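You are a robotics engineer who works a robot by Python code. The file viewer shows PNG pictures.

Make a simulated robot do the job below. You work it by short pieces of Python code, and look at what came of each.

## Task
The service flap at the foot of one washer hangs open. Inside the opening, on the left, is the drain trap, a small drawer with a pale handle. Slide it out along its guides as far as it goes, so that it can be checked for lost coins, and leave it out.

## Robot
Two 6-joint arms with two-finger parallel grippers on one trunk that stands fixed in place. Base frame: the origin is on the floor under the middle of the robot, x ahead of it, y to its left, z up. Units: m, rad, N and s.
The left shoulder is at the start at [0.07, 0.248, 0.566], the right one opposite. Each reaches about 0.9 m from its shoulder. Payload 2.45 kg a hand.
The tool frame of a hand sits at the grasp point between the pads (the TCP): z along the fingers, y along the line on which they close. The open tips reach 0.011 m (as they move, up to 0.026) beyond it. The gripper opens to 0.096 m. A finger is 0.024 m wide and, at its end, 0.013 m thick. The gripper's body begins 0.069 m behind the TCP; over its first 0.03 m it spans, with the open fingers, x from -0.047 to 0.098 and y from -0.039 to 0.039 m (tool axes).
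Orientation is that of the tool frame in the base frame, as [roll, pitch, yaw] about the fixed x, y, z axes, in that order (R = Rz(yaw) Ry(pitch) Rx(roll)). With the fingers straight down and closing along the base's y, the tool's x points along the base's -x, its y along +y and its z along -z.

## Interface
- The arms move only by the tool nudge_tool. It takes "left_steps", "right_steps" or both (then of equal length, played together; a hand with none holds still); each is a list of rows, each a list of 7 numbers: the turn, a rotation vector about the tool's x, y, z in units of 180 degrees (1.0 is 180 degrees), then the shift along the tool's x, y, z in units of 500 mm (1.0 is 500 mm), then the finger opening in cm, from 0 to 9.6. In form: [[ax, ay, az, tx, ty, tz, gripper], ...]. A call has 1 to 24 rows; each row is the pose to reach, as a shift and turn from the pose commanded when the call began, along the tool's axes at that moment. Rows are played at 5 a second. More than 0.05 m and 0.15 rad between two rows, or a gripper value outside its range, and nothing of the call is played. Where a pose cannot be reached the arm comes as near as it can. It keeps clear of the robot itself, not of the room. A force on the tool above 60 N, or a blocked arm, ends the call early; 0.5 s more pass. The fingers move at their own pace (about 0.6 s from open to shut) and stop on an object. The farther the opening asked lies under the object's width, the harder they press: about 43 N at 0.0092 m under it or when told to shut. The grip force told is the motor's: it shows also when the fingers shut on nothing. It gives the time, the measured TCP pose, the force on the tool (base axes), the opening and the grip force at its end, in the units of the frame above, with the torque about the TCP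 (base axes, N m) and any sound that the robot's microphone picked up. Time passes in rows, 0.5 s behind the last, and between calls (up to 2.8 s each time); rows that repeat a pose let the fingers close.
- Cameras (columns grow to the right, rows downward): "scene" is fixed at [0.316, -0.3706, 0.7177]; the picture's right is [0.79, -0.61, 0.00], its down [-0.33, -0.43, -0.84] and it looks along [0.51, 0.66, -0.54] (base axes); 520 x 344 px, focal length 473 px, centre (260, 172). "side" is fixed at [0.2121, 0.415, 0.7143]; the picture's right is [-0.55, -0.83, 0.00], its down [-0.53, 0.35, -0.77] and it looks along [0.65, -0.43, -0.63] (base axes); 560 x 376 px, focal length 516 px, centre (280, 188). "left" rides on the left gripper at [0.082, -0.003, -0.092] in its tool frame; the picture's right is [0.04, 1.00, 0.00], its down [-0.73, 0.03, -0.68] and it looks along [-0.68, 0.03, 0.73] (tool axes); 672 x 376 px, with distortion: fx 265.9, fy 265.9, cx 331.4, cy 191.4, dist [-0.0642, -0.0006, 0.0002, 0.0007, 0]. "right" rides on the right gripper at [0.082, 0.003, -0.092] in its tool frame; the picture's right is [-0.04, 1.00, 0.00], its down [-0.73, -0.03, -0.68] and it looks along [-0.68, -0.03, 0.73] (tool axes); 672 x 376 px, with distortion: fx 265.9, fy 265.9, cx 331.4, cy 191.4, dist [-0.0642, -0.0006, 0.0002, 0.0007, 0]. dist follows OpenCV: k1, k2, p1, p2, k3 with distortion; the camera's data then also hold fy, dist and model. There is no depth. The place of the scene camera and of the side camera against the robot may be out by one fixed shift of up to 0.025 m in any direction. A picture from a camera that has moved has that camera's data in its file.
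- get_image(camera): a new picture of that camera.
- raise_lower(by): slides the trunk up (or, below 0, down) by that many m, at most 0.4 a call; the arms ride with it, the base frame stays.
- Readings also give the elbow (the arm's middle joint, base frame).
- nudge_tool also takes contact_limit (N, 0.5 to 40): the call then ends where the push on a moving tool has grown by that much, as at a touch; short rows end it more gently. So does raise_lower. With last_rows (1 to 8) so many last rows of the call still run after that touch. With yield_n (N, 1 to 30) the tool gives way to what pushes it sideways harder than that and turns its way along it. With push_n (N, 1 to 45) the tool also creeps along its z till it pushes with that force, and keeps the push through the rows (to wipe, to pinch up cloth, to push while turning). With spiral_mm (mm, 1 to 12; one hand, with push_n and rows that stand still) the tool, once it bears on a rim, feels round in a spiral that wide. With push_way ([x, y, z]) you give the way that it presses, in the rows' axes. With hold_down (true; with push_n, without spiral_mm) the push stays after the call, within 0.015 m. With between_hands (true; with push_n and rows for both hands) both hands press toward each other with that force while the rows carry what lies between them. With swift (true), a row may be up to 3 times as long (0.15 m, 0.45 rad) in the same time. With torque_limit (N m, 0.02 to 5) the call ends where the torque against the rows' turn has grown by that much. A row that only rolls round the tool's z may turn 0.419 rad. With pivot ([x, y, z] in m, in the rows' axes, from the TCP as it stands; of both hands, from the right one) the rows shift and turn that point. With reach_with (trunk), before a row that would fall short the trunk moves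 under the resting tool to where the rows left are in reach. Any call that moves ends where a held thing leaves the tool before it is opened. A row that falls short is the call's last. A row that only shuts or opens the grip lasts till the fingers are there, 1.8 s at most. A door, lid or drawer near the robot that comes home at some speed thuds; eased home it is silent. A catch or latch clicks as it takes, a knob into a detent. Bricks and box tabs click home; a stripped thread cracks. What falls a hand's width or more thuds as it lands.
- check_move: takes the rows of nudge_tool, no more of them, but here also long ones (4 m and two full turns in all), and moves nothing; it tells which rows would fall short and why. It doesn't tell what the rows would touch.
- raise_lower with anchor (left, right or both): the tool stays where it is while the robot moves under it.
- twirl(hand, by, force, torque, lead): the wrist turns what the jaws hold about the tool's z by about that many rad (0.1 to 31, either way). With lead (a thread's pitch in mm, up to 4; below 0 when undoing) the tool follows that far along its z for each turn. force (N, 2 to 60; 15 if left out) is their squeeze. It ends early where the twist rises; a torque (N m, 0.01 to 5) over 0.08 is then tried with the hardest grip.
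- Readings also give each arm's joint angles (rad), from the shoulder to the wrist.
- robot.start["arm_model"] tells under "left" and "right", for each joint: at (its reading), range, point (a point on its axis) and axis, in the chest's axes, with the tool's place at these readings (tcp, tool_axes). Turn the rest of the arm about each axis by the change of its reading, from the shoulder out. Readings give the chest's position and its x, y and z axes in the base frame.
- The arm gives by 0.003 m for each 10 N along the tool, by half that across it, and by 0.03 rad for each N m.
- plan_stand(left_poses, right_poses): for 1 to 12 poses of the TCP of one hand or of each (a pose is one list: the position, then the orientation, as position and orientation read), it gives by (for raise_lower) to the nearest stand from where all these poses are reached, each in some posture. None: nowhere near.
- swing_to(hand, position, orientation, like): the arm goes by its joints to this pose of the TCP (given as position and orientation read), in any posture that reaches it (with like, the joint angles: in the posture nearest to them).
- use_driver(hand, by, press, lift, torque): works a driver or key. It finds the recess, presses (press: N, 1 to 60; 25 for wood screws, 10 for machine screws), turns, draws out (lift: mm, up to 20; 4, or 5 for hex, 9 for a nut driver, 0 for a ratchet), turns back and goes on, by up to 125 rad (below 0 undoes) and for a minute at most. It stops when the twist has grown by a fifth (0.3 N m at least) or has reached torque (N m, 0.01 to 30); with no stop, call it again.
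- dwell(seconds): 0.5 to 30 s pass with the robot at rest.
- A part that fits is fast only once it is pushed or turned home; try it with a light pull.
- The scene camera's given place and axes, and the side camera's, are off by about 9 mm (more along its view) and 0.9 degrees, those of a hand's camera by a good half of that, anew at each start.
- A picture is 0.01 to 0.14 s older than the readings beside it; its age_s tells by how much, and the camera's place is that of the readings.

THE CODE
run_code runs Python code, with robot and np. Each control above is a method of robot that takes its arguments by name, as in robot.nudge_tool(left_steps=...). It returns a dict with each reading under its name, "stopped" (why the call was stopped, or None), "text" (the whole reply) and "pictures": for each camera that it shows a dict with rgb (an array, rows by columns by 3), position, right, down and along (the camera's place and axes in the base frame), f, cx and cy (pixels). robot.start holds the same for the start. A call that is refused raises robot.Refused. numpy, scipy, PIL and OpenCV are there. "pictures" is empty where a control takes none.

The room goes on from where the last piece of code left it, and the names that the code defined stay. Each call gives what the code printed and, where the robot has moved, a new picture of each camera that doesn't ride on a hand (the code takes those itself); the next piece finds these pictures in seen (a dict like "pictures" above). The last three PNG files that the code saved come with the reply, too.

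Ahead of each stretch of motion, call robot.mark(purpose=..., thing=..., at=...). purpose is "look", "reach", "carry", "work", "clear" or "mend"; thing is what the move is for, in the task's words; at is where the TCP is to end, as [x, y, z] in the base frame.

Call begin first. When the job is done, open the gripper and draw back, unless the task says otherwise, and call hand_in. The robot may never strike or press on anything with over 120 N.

Request:
begin()

```text
The code runs in /workdir/runs/start0.
t: 0.0
left_position: [0.5368, 0.334, 0.3077]
left_orientation: [-3.14, 0.001, 3.141]
left_contact_force: [-0.8, -0.2, -0.5]
left_wrist_torque: [0.02, 0.0, 0.02]
left_finger_gap: 0.0959
left_finger_force: 0.2
left_joint angles: [2.281, 0.265, 0.0, 1.81, -0.375, -0.48, 0.133]
left_elbow: [0.3648, 0.3461, 0.7756]
right_position: [0.6396, -0.1911, 0.416]
right_orientation: [-3.14, -0.003, 3.141]
right_contact_force: [0.1, -0.5, 0.2]
right_wrist_torque: [0.02, 0.01, 0.02]
right_finger_gap: 0.0962
right_finger_force: 0.0
right_joint angles: [2.29, -0.122, 0.0, 1.365, 0.101, -0.92, 0.031]
right_elbow: [0.371, -0.2022, 0.786]
trunk travel left (down, up): [-0.05, 0.79]
chest position: [0.002, 0.0017, 0.5651]
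chest axes: [[1.0, -0.0002, -0.0044], [0.0002, 1.0, -0.0007], [0.0044, 0.0007, 1.0]]
at 0 s; pictures: scene, side
```

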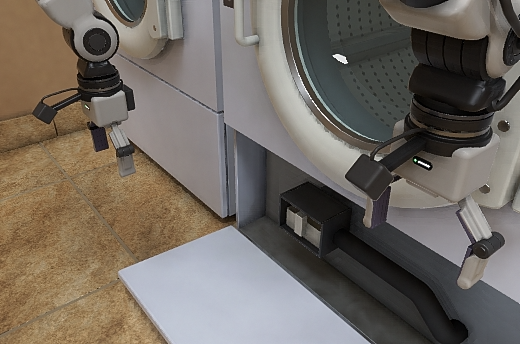

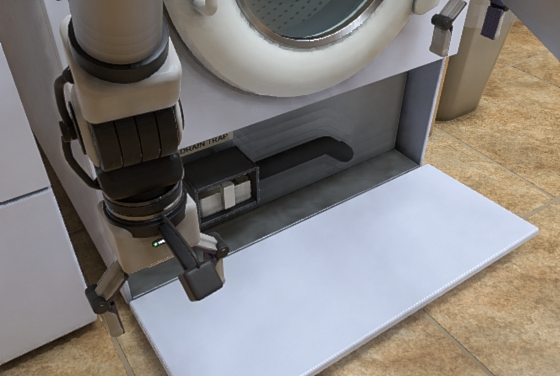

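```python
from PIL import Image
import cv2
print(robot.start.keys())
P={}
for c in ['scene','side','left','right']:
    r=robot.get_image(camera=c)
    p=r['pictures'][c]; P[c]=p
    print(c,{k:v for k,v in p.items() if k!='rgb'})
    Image.fromarray(p['rgb']).save(f'{c}0.png')
def crop(img,box,s,name):
    im=Image.fromarray(img).crop(box); im=im.resize((im.width*s,im.height*s),Image.BICUBIC); im.save(name)
crop(P['scene']['rgb'],(250,160,380,280),8,'a.png')
crop(P['side']['rgb'],(160,120,300,250),8,'b.png')
Image.fromarray(np.vstack([P['left']['rgb'],P['right']['rgb']])).save('c.png')
print(robot.start['arm_model'])
```

```text
dict_keys(['stopped', 'text', 't', 'left_position', 'left_orientation', 'left_contact_force', 'left_wrist_torque', 'left_finger_gap', 'left_finger_force', 'left_joint angles', 'left_elbow', 'right_position', 'right_orientation', 'right_contact_force', 'right_wrist_torque', 'right_finger_gap', 'right_finger_force', 'right_joint angles', 'right_elbow', 'trunk travel left (down, up)', 'chest position', 'chest axes', 'pictures', 'arm_model'])
scene {'position': array([ 0.316 , -0.3706,  0.7177]), 'right': array([ 0.7924, -0.61  ,  0.    ]), 'down': array([-0.3319, -0.4312, -0.839 ]), 'along': array([ 0.5117,  0.6648, -0.5442]), 'f': 472.6, 'cx': 260.0, 'cy': 172.0, 'age_s': 0.096}
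side {'position': array([0.2121, 0.415 , 0.7143]), 'right': array([-0.5522, -0.8337,  0.    ]), 'down': array([-0.5272,  0.3492, -0.7746]), 'along': array([ 0.6458, -0.4278, -0.6324]), 'f': 516.5, 'cx': 280.0, 'cy': 188.0, 'age_s': 0.057}
left {'position': array([0.4565, 0.332 , 0.3994]), 'right': array([-0.0392,  0.9992, -0.0011]), 'down': array([0.7333, 0.0295, 0.6793]), 'along': array([ 0.6788,  0.0258, -0.7339]), 'f': 265.9, 'cx': 331.4, 'cy': 191.4, 'fy': 265.9, 'dist': array([-0.0642, -0.0006,  0.0002,  0.0007,  0.    ]), 'model': 'radial', 'age_s': 0.035}
right {'position': array([ 0.5581, -0.1877,  0.5078]), 'right': array([ 4.050e-02,  9.992e-01, -1.000e-04]), 'down': array([ 0.7335, -0.0297,  0.6791]), 'along': array([ 0.6785, -0.0276, -0.7341]), 'f': 265.9, 'cx': 331.4, 'cy': 191.4, 'fy': 265.9, 'dist': array([-0.0642, -0.0006,  0.0002,  0.0007,  0.    ]), 'model': 'radial', 'age_s': 0.044}
{'left': {'at': [2.28149, 0.26459, 0.0, 1.80956, -0.37507, -0.47997, 0.13247], 'range': [[-1.15192, 2.96706], [-0.40143, 2.56563], [0.0, 0.0], [0.03491, 2.51327], [-2.86234, 2.86234], [-2.00713, 2.00713], [-3.00197, 3.00197]], 'point': [[0.0675, 0.1755, 0.0007], [0.0675, 0.2478, 0.0007], [0.1497, 0.2773, 0.0721], [0.3617, 0.3459, 0.2152], [0.4347, 0.3477, 0.1408], [0.5331, 0.3348, -0.0461], [0.5335, 0.3348, -0.1011]], 'axis': [[0.0, -1.0, -0.0007], [-0.6557, -0.0005, 0.755], [0.0, 0.0, 0.0], [-0.1974, 0.9653, -0.1708], [-0.4648, 0.0612, 0.8833], [-0.1325, -0.9912, -0.001], [-0.0079, 0.0001, 1.0]], 'slides': [False, False, False, False, False, False, False], 'tcp': [0.5347, 0.3347, -0.2527], 'tool_axes': [[-1.0, 0.0004, -0.0079], [0.0004, 1.0, -0.0001], [0.0079, -0.0001, -1.0]]}, 'right': {'at': [2.28952, -0.12252, 0.0, 1.36467, 0.10105, -0.92014, 0.03176], 'range': [[-1.15192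, 2.96706], [-0.40143, 2.56563], [0.0, 0.0], [0.03491, 2.51327], [-2.86234, 2.86234], [-2.00713, 2.00713], [-3.00197, 3.00197]], 'point': [[0.0675, -0.1763, 0.0004], [0.0675, -0.2486, 0.0004], [0.1514, -0.2349, 0.0744], [0.3677, -0.2029, 0.224], [0.4657, -0.1966, 0.1889], [0.635, -0.1913, 0.062], [0.6354, -0.1912, 0.007]], 'axis': [[0.0, -1.0, -0.0007], [0.6617, 0.0005, -0.7498], [0.0, 0.0, 0.0], [-0.0916, 0.9926, -0.0802], [0.7999, 0.0254, -0.5996], [0.0314, -0.9995, -0.0005], [0.0077, 0.0008, -1.0]], 'slides': [False, False, False, False, False, False, False], 'tcp': [0.6366, -0.1911, -0.1446], 'tool_axes': [[-1.0, 0.0003, -0.0077], [0.0003, 1.0, 0.0008], [0.0077, 0.0008, -1.0]]}}
at 0 s; pictures: a.png, b.png, c.png
```

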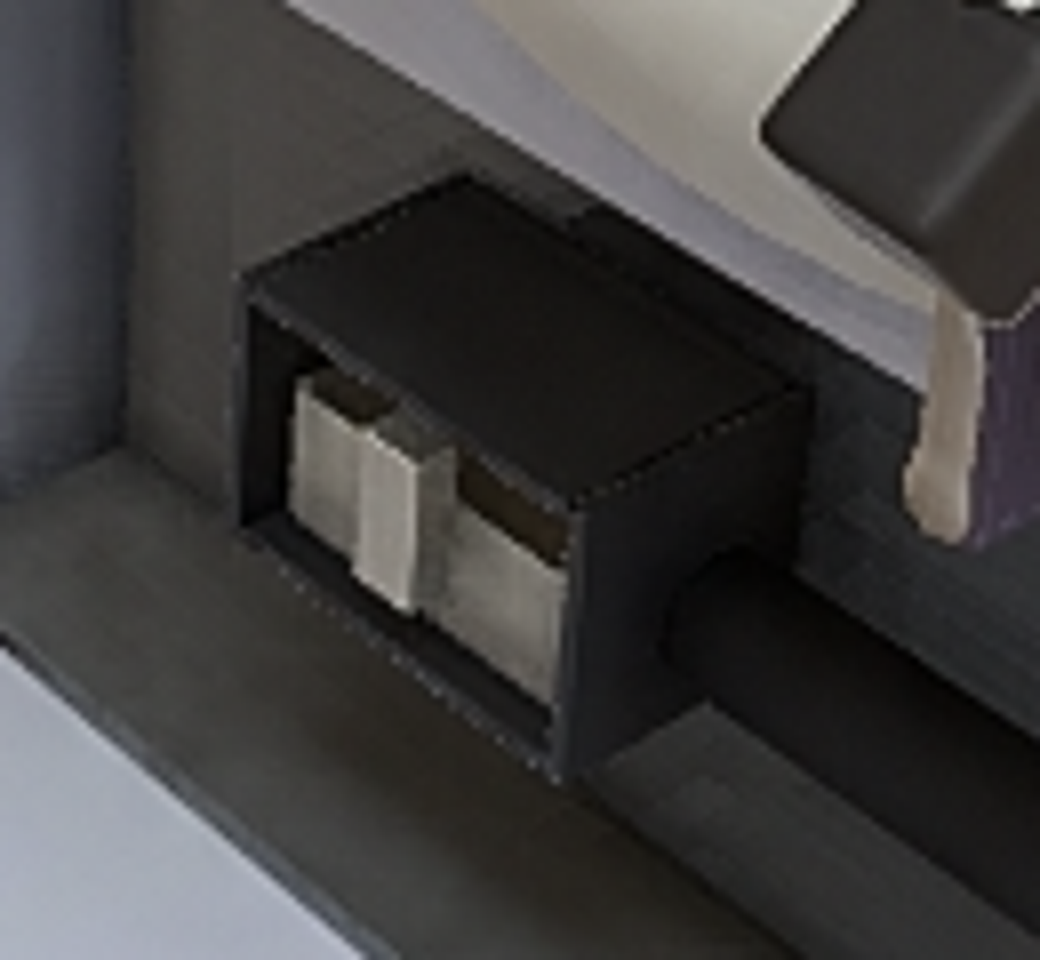

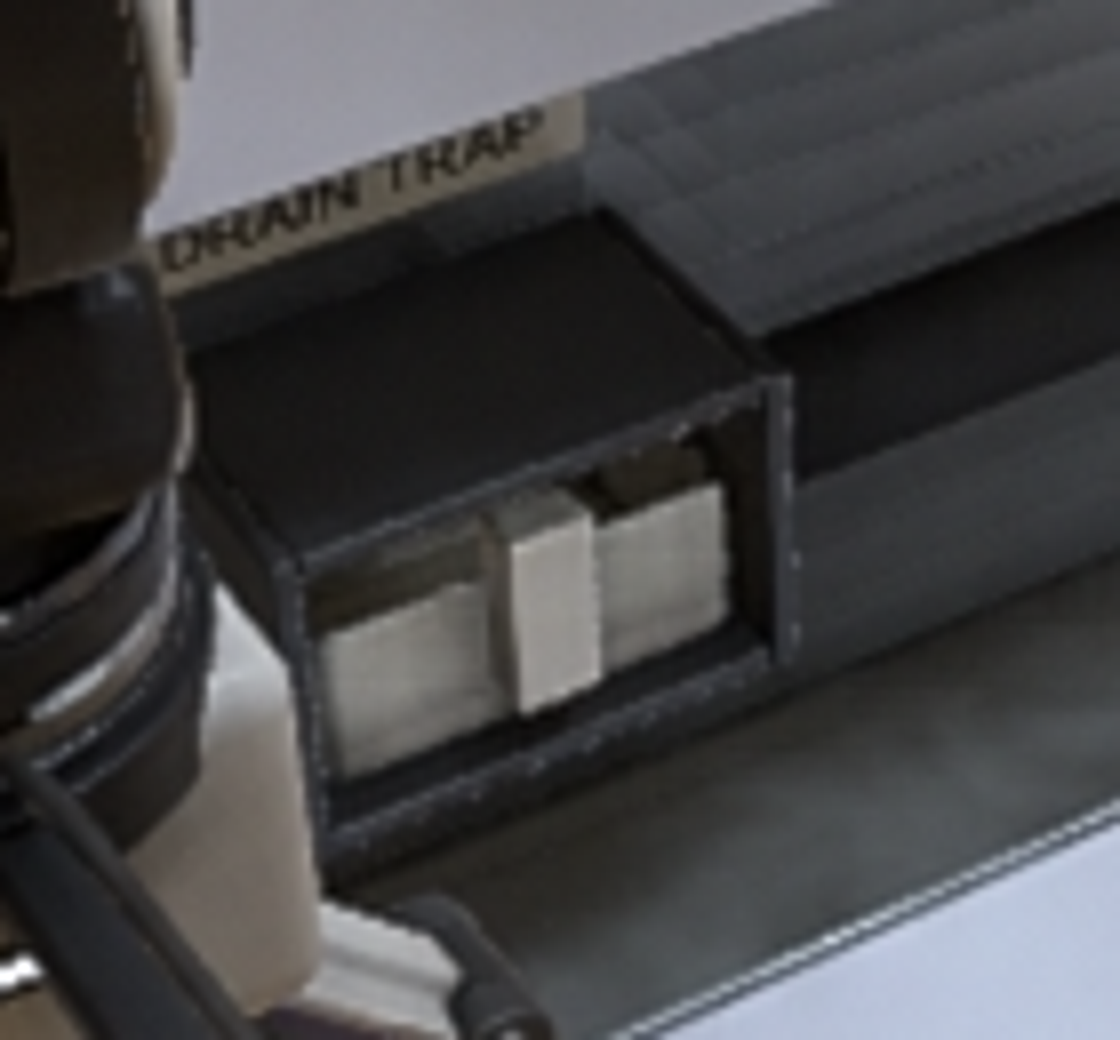

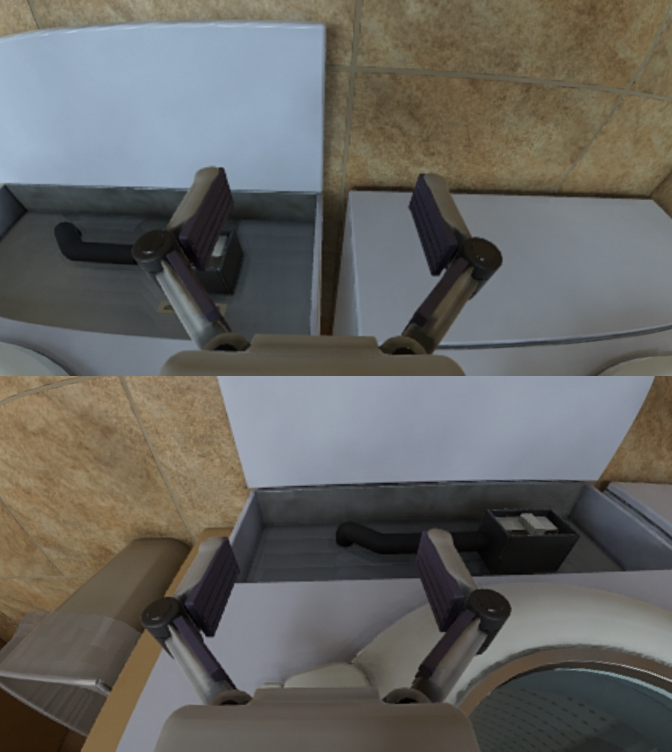

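```python
def ray(p,u,v):
    if 'dist' in p:
        K=np.array([[p['f'],0,p['cx']],[0,p['fy'],p['cy']],[0,0,1]])
        x,y=cv2.undistortPoints(np.array([[[u,v]]],float),K,np.array(p['dist']))[0,0]
    else: x,y=(u-p['cx'])/p['f'],(v-p['cy'])/p['f']
    d=p['right']*x+p['down']*y+p['along']
    return np.array(p['position']),d/np.linalg.norm(d)
def proj(p,X):
    d=np.array(X)-p['position']; c=np.array([d@p['right'],d@p['down'],d@p['along']])
    if 'dist' in p:
        K=np.array([[p['f'],0,p['cx']],[0,p['fy'],p['cy']],[0,0,1]])
        return cv2.projectPoints(c[None],np.zeros(3),np.zeros(3),K,np.array(p['dist']))[0][0,0]
    return np.array([p['cx']+p['f']*c[0]/c[2],p['cy']+p['f']*c[1]/c[2]])
def tri(obs):
    A=np.zeros((3,3));b=np.zeros(3)
    for p,u,v in obs:
        o,d=ray(p,u,v);M=np.eye(3)-np.outer(d,d);A+=M;b+=M@o
    X=np.linalg.solve(A,b)
    return X,[np.round(proj(p,X)-[u,v],1) for p,u,v in obs]
def crop(img,box,s,name,g=1.0):
    a=(255*(img/255.)**g).astype(np.uint8)
    im=Image.fromarray(a).crop(box); im=im.resize((im.width*s,im.height*s),Image.BICUBIC); im.save(name)
crop(P['right']['rgb'],(470,90,620,215),8,'a.png',0.6)
crop(P['left']['rgb'],(180,170,340,330),6,'b.png',0.6)
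S=lambda x,y:(P['scene'],250+x/8,160+y/8)
D=lambda x,y:(P['side'],160+x/8,120+y/8)
for n,a,b in [('handle TL',S(362,428),D(511,543)),('handle TR',S(418,464),D(593,513)),('handle BL',S(355,575),D(523,714)),('handle BR',S(408,612),D(600,678)),
  ('box TL',S(238,280),D(280,563)),('box TR',S(580,508),D(793,376)),('box BR',S(558,782),D(797,660)),('box BL',S(238,530),D(325,880)),('box back TR',S(812,388),D(595,208))]:
    print(n,tri([a,b]))
print('flap corner near left', tri([(P['scene'],118,272),(P['left'],325,25)]))
print('flap hinge left', tri([(P['scene'],233,226),(P['side'],130,303),(P['left'],322,192),(P['right'],597,104)]))
print('flap hinge right', tri([(P['side'],428,165),(P['right'],250,111)]))
```

```text
handle TL (array([0.79128603, 0.13513021, 0.18616753]), [array([ 1.8, -3.3]), array([2.2, 3.9])])
handle TR (array([0.79143721, 0.11661294, 0.1864009 ]), [array([ 1.6, -3. ]), array([1.9, 3.4])])
handle BL (array([0.79185876, 0.13570319, 0.14095784]), [array([ 1.7, -3. ]), array([2. , 3.4])])
handle BR (array([0.79203614, 0.11725727, 0.14193035]), [array([ 1.7, -3. ]), array([1.9, 3.4])])
box TL (array([0.79388255, 0.18309974, 0.20025628]), [array([ 1.9, -3.6]), array([2.4, 4.4])])
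box TR (array([0.7931389 , 0.06858312, 0.20188015]), [array([ 1.2, -2.3]), array([1.3, 2.5])])
box BR (array([0.7946493 , 0.06819837, 0.12253344]), [array([ 1.5, -2.7]), array([1.7, 2.8])])
box BL (array([0.7947252 , 0.18352693, 0.11929321]), [array([ 1. , -1.8]), array([1.3, 2.2])])
box back TR (array([0.86954034, 0.07127643, 0.1989609 ]), [array([ 1.5, -3. ]), array([1.6, 3.2])])
flap corner near left (array([0.51080817, 0.32732573, 0.05276421]), [array([ 3.4, -1.8]), array([ 0.8, -7.1])])
flap hinge left (array([0.78003416, 0.32513396, 0.04181144]), [array([ 1.9, -4. ]), array([1.6, 3.2]), array([-1.2, -3.8]), array([0.1, 1.5])])
flap hinge right (array([ 0.77802694, -0.34701937,  0.0469383 ]), [array([1.7, 1. ]), array([1.2, 2. ])])
at 0 s; pictures: a.png, b.png
```

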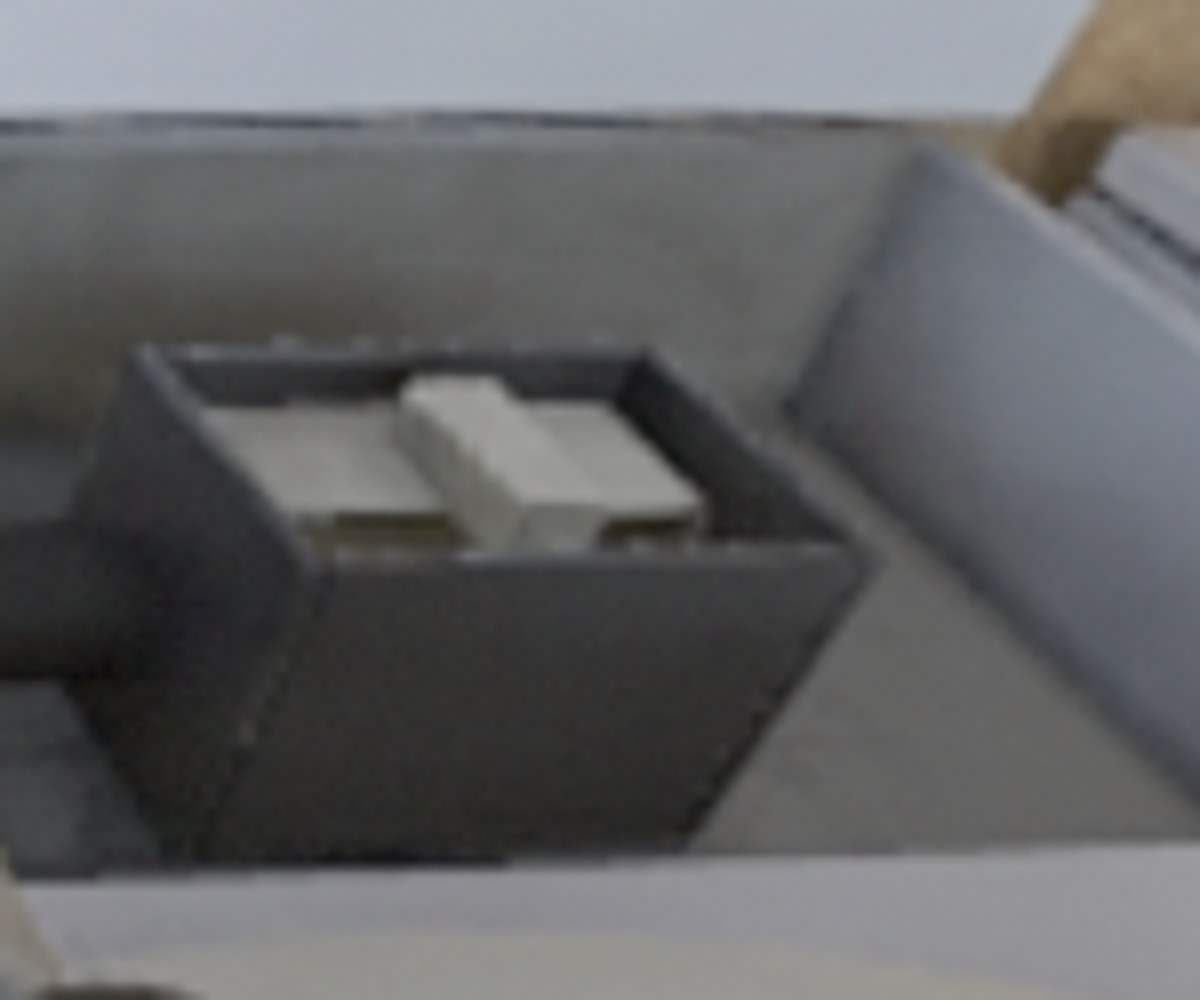

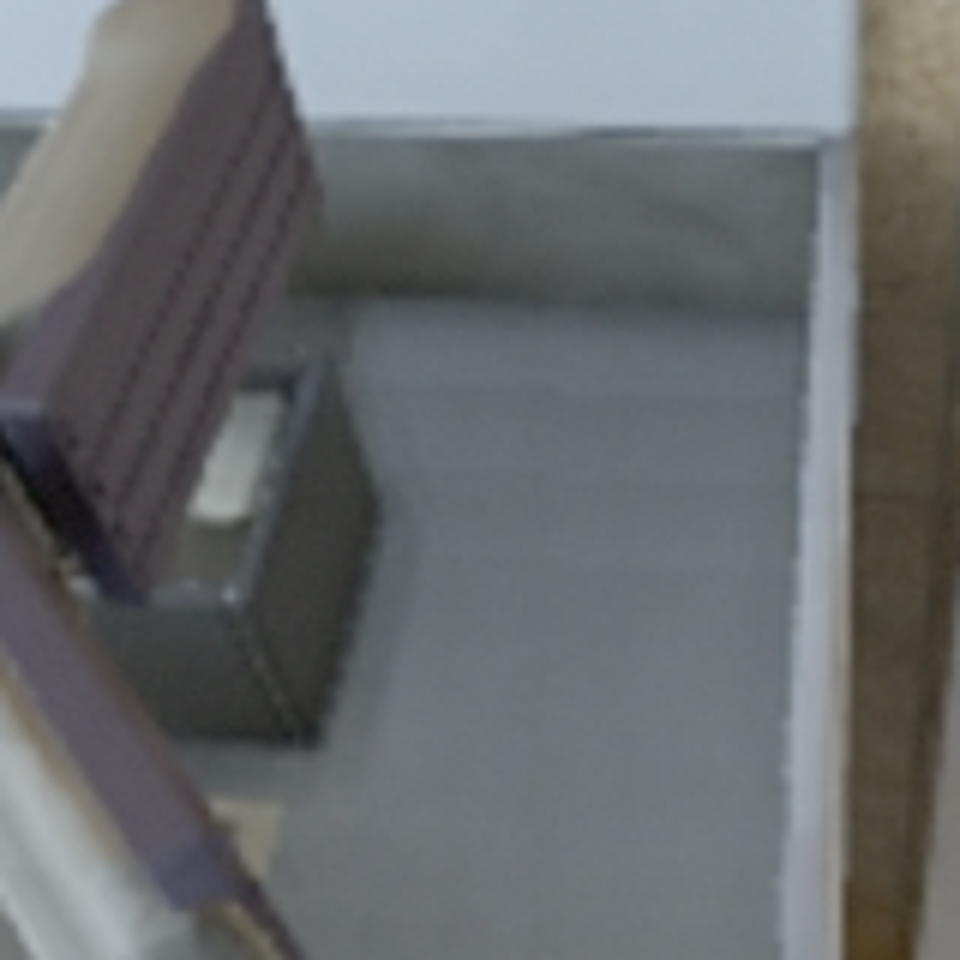

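```python
Rr=lambda x,y:(P['right'],470+x/8-0.5,90+y/8-0.5)
L=lambda x,y:(P['left'],180+x/6-0.5,170+y/6-0.5)
S=lambda x,y:(P['scene'],250+x/8-0.5,160+y/8-0.5)
D=lambda x,y:(P['side'],160+x/8-0.5,120+y/8-0.5)
pts={'handle TL':[S(362,428),D(511,543),Rr(607,503)],
'handle TR':[S(418,464),D(593,513),Rr(522,505)],
'handle BL':[S(355,575),D(523,714),Rr(495,377)],
'handle BR':[S(408,612),D(600,678),Rr(412,378)],
'box TL':[S(238,280),D(280,563),Rr(875,555),L(240,600)],
'box TR':[S(580,508),D(793,376),Rr(312,570)],
'box BR':[S(558,782),D(797,660),Rr(138,345)],
'box BL':[S(238,530),D(325,880),Rr(650,345),L(332,352)],
'box backTL':[S(465,172),L(318,745)],
'drawer TL':[S(298,385),D(325,635),Rr(700,510),L(243,522)],
'drawer BL':[S(292,510),D(340,785),Rr(608,403),L(283,393)],
}
for n,o in pts.items():
    print(n,*tri(o))
    if len(o)>2: print('    side+right',tri([o[1],o[2]])[0].round(4),' scene+right',tri([o[0],o[2]])[0].round(4))
    if len(o)>3: print('    hands',*tri(o[2:]))
def onplane(p,u,v,ax,val):
    o,d=ray(p,u,v); return o+d*(val-o[ax])/d[ax]
print('opening top', onplane(P['scene'],226,122,0,0.78), onplane(P['side'],444,56,0,0.78), onplane(P['side'],233,131,0,0.78),onplane(P['right'],500,199,0,0.78))
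crop(P['scene']['rgb'],(0,0,520,344),3,'a.png',0.8)
crop(P['side']['rgb'],(0,0,560,376),3,'b.png',0.8)
crop(P['right']['rgb'],(0,0,672,376),2,'c.png',0.8)
```

```text
handle TL [0.7924517  0.13453746 0.184037  ] [array([ 3., -2.]), array([2.7, 4.9]), array([2.7, 1.5])]
    side+right [0.7965 0.1334 0.1844]  scene+right [0.8218 0.1732 0.1401]
handle TR [0.79222865 0.11609434 0.18463144] [array([ 2.6, -1.8]), array([2.5, 4.4]), array([2.4, 1.5])]
    side+right [0.7957 0.1151 0.185 ]  scene+right [0.8164 0.1467 0.1478]
handle BL [0.79195618 0.13542972 0.13982812] [array([ 2.3, -2. ]), array([2.6, 4.3]), array([1.7, 1.5])]
    side+right [0.7951 0.1348 0.1407]  scene+right [0.8078 0.1578 0.1105]
handle BR [0.79190946 0.1168733  0.14071595] [array([ 2.3, -1.8]), array([2.7, 4.4]), array([1.8, 1.8])]
    side+right [0.7949 0.1162 0.1414]  scene+right [0.8039 0.1337 0.1168]
box TL [0.79598583 0.18350982 0.19886061] [array([ 3.1, -3. ]), array([2.2, 4.9]), array([3. , 2.1]), array([-0.8, -2.4])]
    side+right [0.7992 0.1819 0.199 ]  scene+right [0.8219 0.2227 0.1587]
    hands [0.79788702 0.18289079 0.19706781] [array([1.2, 2.4]), array([-0.6, -2.8])]
box TR [0.79451417 0.06768895 0.19988993] [array([ 2.6, -0.9]), array([1.9, 3.4]), array([2.8, 1.3])]
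    side+right [0.798  0.0663 0.1993]  scene+right [0.814  0.0889 0.1716]
box BR [0.79448996 0.06770434 0.12153123] [array([ 2.1, -1.6]), array([2.5, 3.7]), array([1.7, 1.6])]
    side+right [0.7973 0.0669 0.1219]  scene+right [0.7983 0.0737 0.1094]
box BL [0.79658403 0.18460517 0.1200293 ] [array([ 1.9, -2.2]), array([0.6, 2. ]), array([1.4, 1.3]), array([-1. , -3.1])]
    side+right [0.7975 0.1833 0.1197]  scene+right [0.8105 0.2066 0.0928]
    hands [0.79861524 0.1847493  0.11969912] [array([0.8, 2.2]), array([-0.6, -2.5])]
box backTL [0.8654486  0.18696508 0.19892064] [array([ 0.6, -2.7]), array([-0.6, -3.5])]
drawer TL [0.80660442 0.17230768 0.16904563] [array([ 3.1, -2.7]), array([1.7, 4.1]), array([3.1, 2.1]), array([-1., -3.])]
    side+right [0.8097 0.1704 0.1684]  scene+right [0.8379 0.2161 0.1205]
    hands [0.80915855 0.17161557 0.16723302] [array([1.2, 2.7]), array([-0.7, -3.1])]
drawer BL [0.80510017 0.17305993 0.13044642] [array([ 2.4, -2.6]), array([2.1, 3.7]), array([1.7, 1.6]), array([-0.4, -1.9])]
    side+right [0.8076 0.1723 0.1306]  scene+right [0.8245 0.2015 0.0955]
    hands [0.80619291 0.17235118 0.12939636] [array([0.7, 1.8]), array([-0.5, -2. ])]
opening top [0.78       0.34396188 0.28626038] [ 0.78       -0.3185809   0.30663654] [0.78       0.12099198 0.30249704] [0.78       0.00232561 0.28958101]
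at 0 s; pictures: a.png, b.png, c.png
```

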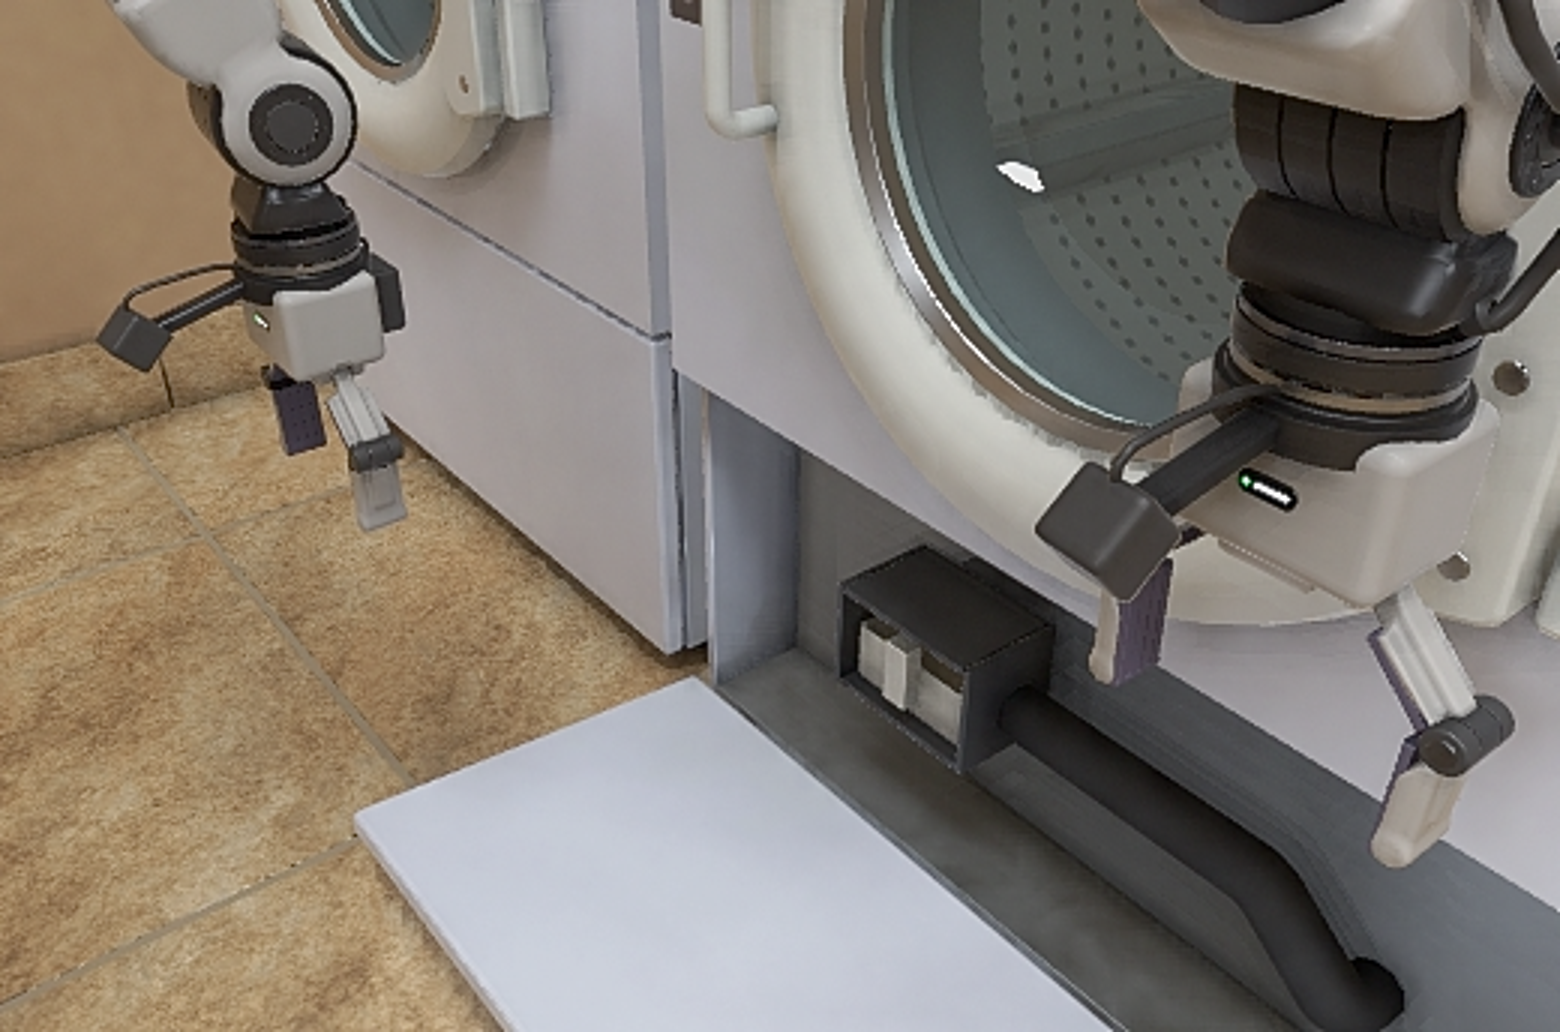

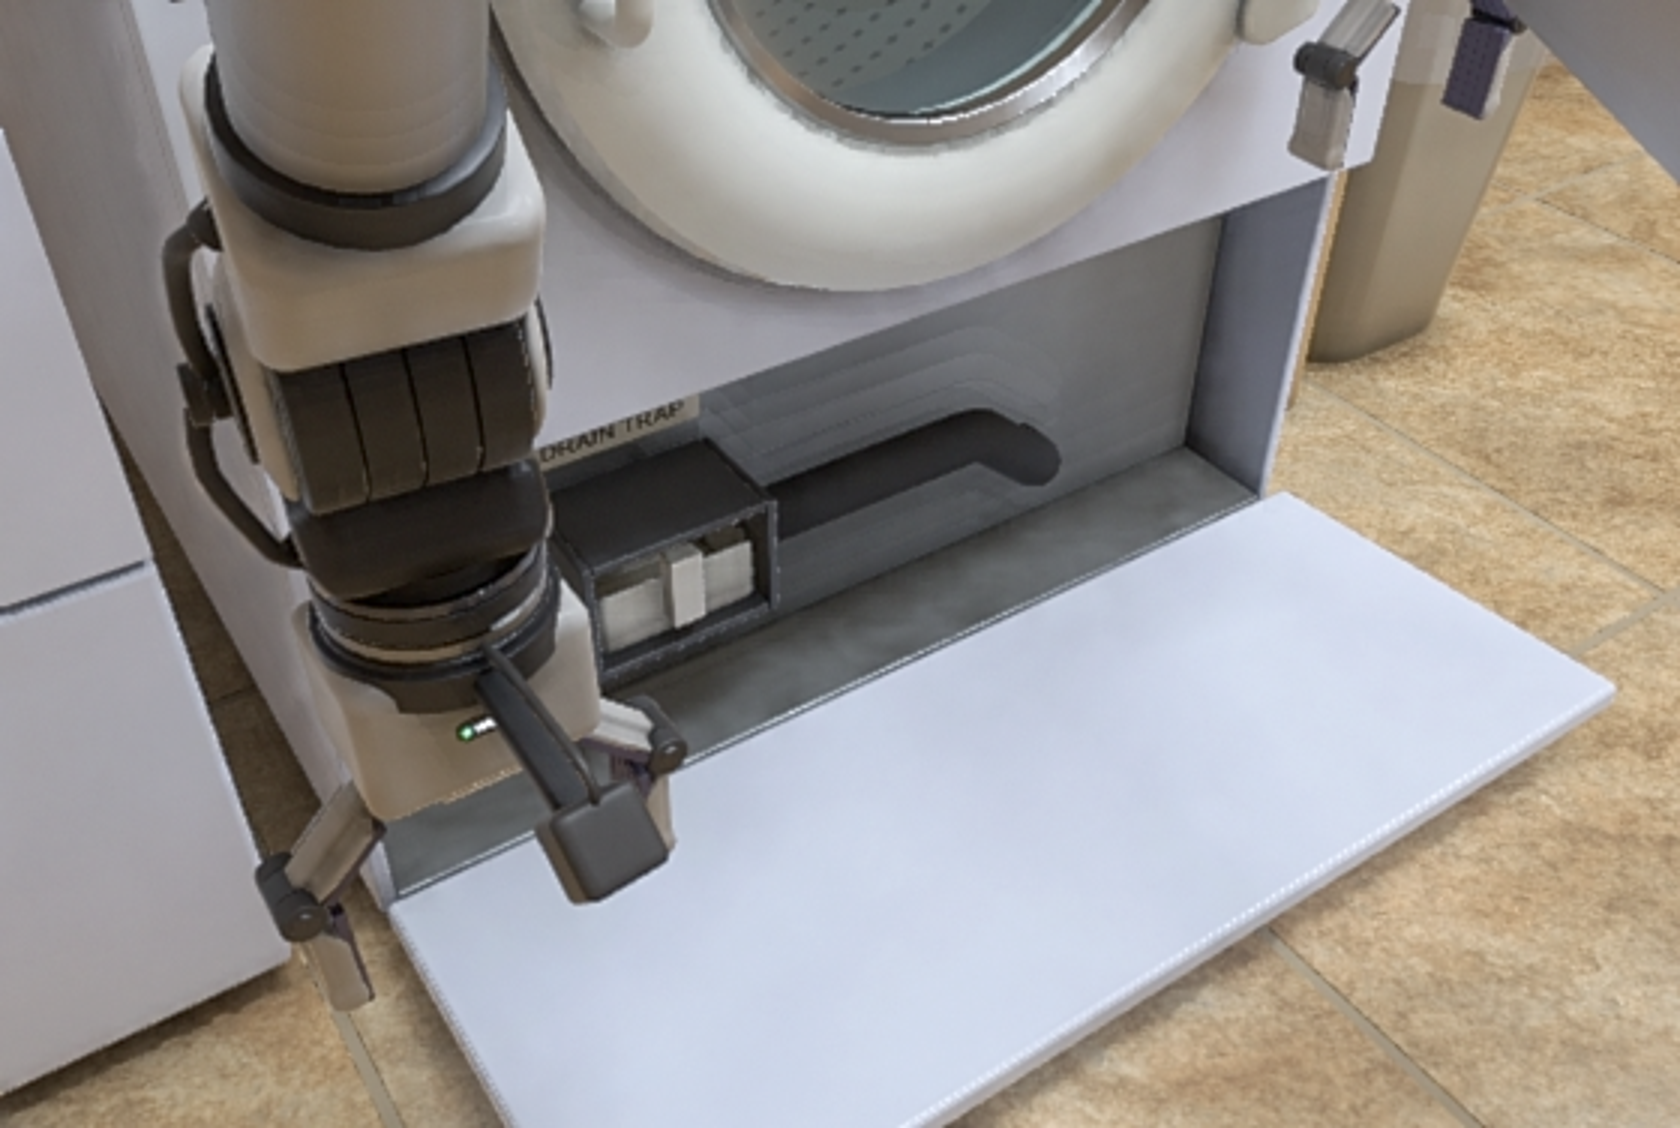

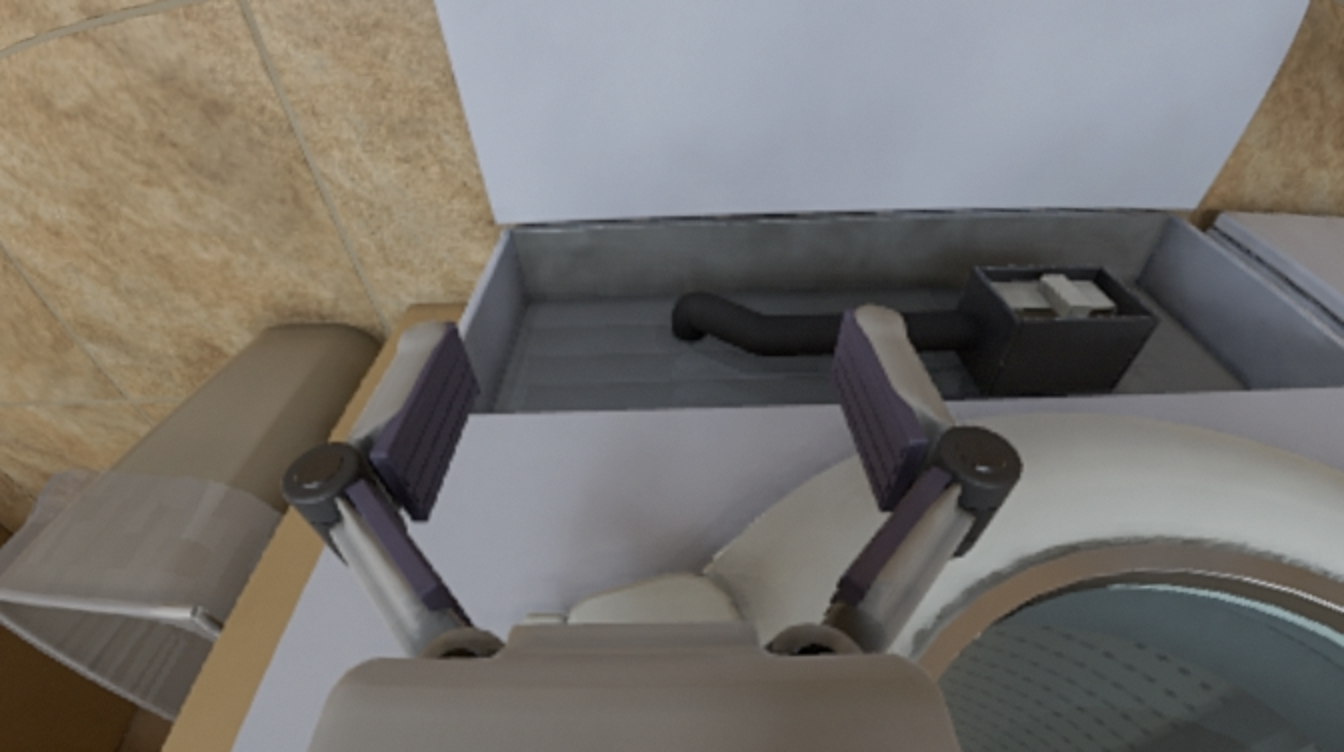

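```python
from scipy.spatial.transform import Rotation as Rot, Slerp
def Rpitch(th,yaw=0):
    th=np.radians(th); z=np.array([np.cos(th),0,-np.sin(th)]); y=np.array([0,1.,0]); x=np.cross(y,z)
    return Rot.from_euler('z',yaw,degrees=True).as_matrix()@np.column_stack([x,y,z])
def pose(r): return np.array(r['left_position']),Rot.from_euler('xyz',r['left_orientation']).as_matrix()
def row(p0,R0,p,R,g):
    return list(Rot.from_matrix(R0.T@R).as_rotvec()/np.pi)+list(R0.T@(p-p0)/0.5)+[float(g)]
def path(p0,R0,p1,R1,g0,g1,n,ctrl=None):
    sl=Slerp([0,1],Rot.from_matrix([R0,R1])); rows=[]
    for i in range(1,n+1):
        t=i/n; s=0.5*t+0.5*(3*t*t-2*t**3)
        p=p0+(p1-p0)*s if ctrl is None else (1-s)**2*p0+2*s*(1-s)*ctrl+s*s*p1
        rows.append(row(p0,R0,p,sl(s).as_matrix(),g0+(g1-g0)*s))
    return rows
p0,R0=pose(robot.start)
Rg=Rpitch(20); pre=np.array([0.715,0.125,0.178])
rows=path(p0,R0,pre,Rg,9.6,4.6,14,ctrl=np.array([0.61,0.14,0.205]))
chk=rows+[row(p0,R0,np.array([0.78,0.125,0.169]),Rg,4.6),row(p0,R0,np.array([0.70,0.125,0.169]),Rg,4.6),row(p0,R0,np.array([0.62,0.125,0.169]),Rg,4.6),row(p0,R0,np.array([0.55,0.125,0.2]),Rg,4.6)]
print(robot.check_move(left_steps=chk)['text'])
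a=np.array(rows); print(np.linalg.norm(np.diff(a[:,:3],axis=0),axis=1).max()*np.pi,np.linalg.norm(np.diff(a[:,3:6],axis=0),axis=1).max()*.5)
```

```text
left hand would fall short: row 18 (row 18: joint 2 at its end (1 is at the shoulder); short by 0.027 m and 0.0 rad; the last pose is in reach with the trunk moved by 0.05 m; with reach_with the robot looks for a place from which the rows are in reach)
0.10854905371823315 0.03032888713532871
at 0 s; pictures: scene, side
```

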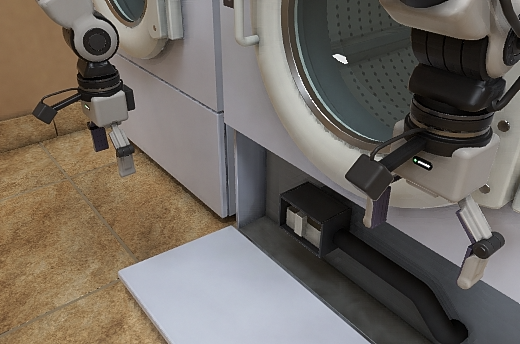

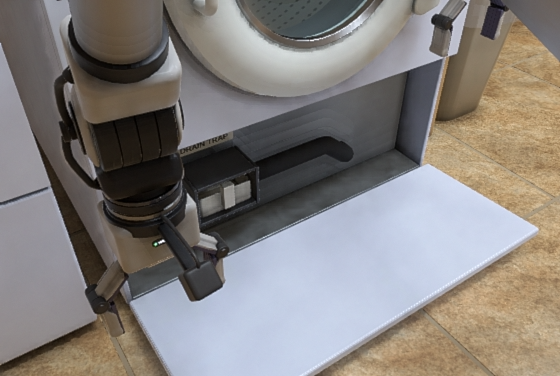

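```python
robot.mark(purpose="reach",thing="pale handle of the drain trap",at=pre.tolist())
r=robot.nudge_tool(left_steps=rows)
print(r['text'])
cmd=(pre.copy(),Rg.copy())
q=robot.get_image(camera='left'); P1=q['pictures']['left']
print({k:v for k,v in P1.items() if k!='rgb'})
crop(P1['rgb'],(0,0,672,376),2,'a.png',0.8)
for n,o in pts.items(): print(n,proj(P1,tri(o)[0]).round(1))
```

```text
t: 4.8
left_position: [0.714, 0.1273, 0.1788]
left_orientation: [3.141, 1.222, 3.141]
left_contact_force: [-1.5, -0.4, -0.7]
left_wrist_torque: [0.0, -0.01, -0.04]
left_finger_gap: 0.0457
left_finger_force: 0.1
left_joint angles: [1.618, -0.272, 0.0, 1.429, 0.293, 1.04, -0.044]
left_elbow: [0.4348, 0.149, 0.5511]
right_position: [0.6394, -0.1913, 0.4161]
right_orientation: [-3.14, -0.003, 3.141]
right_contact_force: [0.1, 0.2, 0.4]
right_wrist_torque: [0.04, 0.03, 0.02]
right_finger_gap: 0.0962
right_finger_force: 0.0
right_joint angles: [2.29, -0.124, 0.0, 1.365, 0.101, -0.922, 0.033]
right_elbow: [0.371, -0.2022, 0.786]
left joints allow a turn about the tool's z of: [2.967, -2.967]
trunk travel left (down, up): [-0.05, 0.79]
chest position: [0.0034, -0.0001, 0.5664]
chest axes: [[1.0, 0.0, -0.0046], [0.0, 1.0, 0.0003], [0.0046, -0.0003, 1.0]]
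{'position': array([0.6002, 0.1235, 0.1321]), 'right': array([-0.014 ,  0.9992, -0.0368]), 'down': array([-0.386 ,  0.0285,  0.9221]), 'along': array([0.9224, 0.0271, 0.3852]), 'f': 265.9, 'cx': 331.4, 'cy': 191.4, 'fy': 265.9, 'dist': array([-0.0642, -0.0006,  0.0002,  0.0007,  0.    ]), 'model': 'radial', 'age_s': 0.026}
handle TL [340.  156.5]
handle TR [315.2 156.5]
handle BL [344.5  94.1]
handle BR [317.3  94.4]
box TL [401.1 175.7]
box TR [252.4 173.1]
box BR [244.6  62.4]
box BL [417.3  67. ]
box backTL [387.1 153.5]
drawer TL [388.6 134.6]
drawer BL [395.9  82.1]
at 5 s; pictures: scene, side, a.png
```

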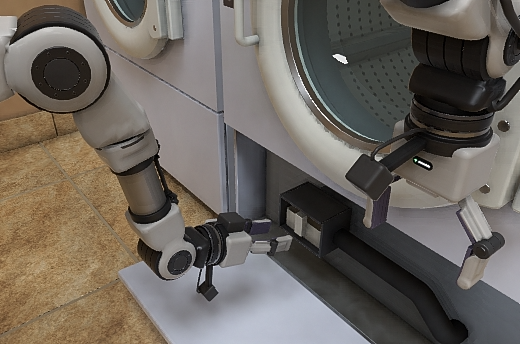

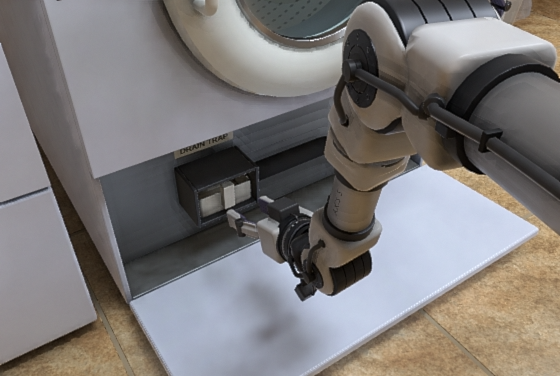

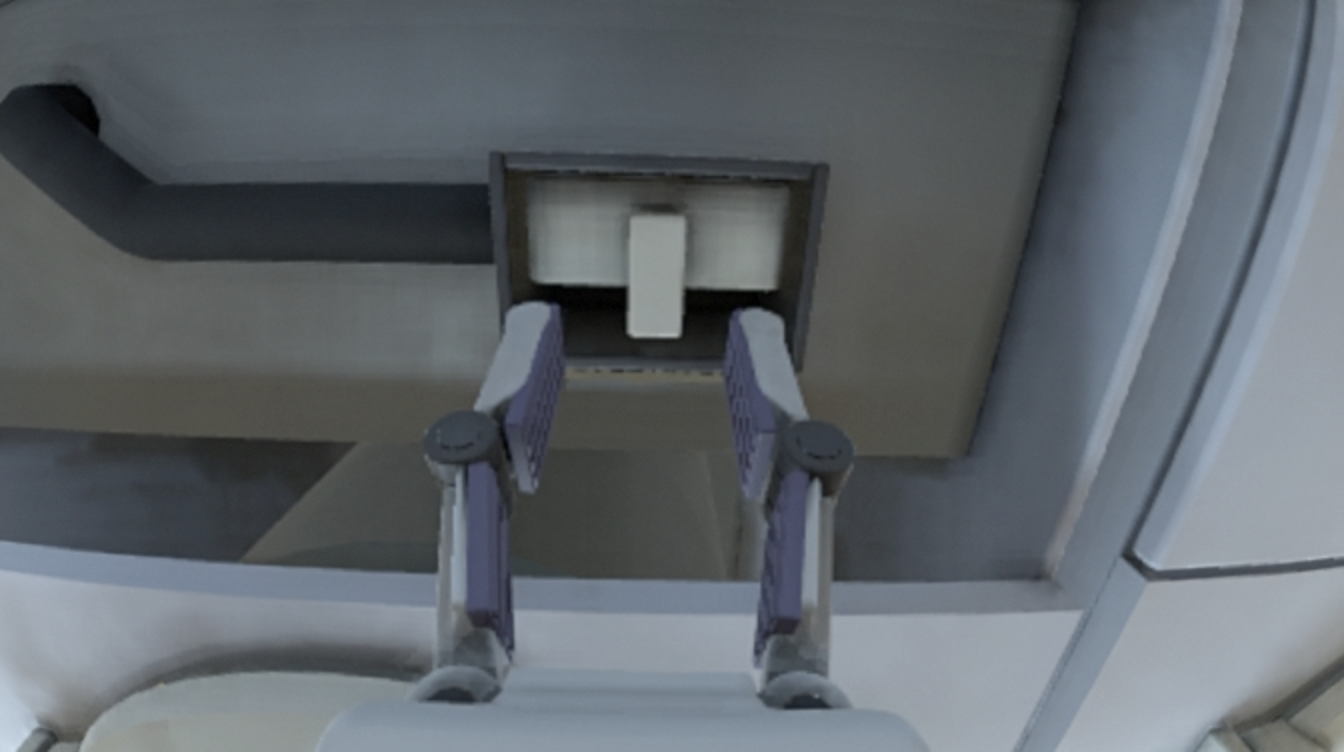

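```python
crop(P1['rgb'],(230,60,430,260),6,'a.png',0.7)
sc1=seen['scene']; sd1=seen['side']
crop(sc1['rgb'],(225,175,355,275),10,'b.png',0.7)
crop(sd1['rgb'],(170,140,300,250),10,'c.png',0.7)
```

```text
at 5 s; pictures: a.png, b.png, c.png
```

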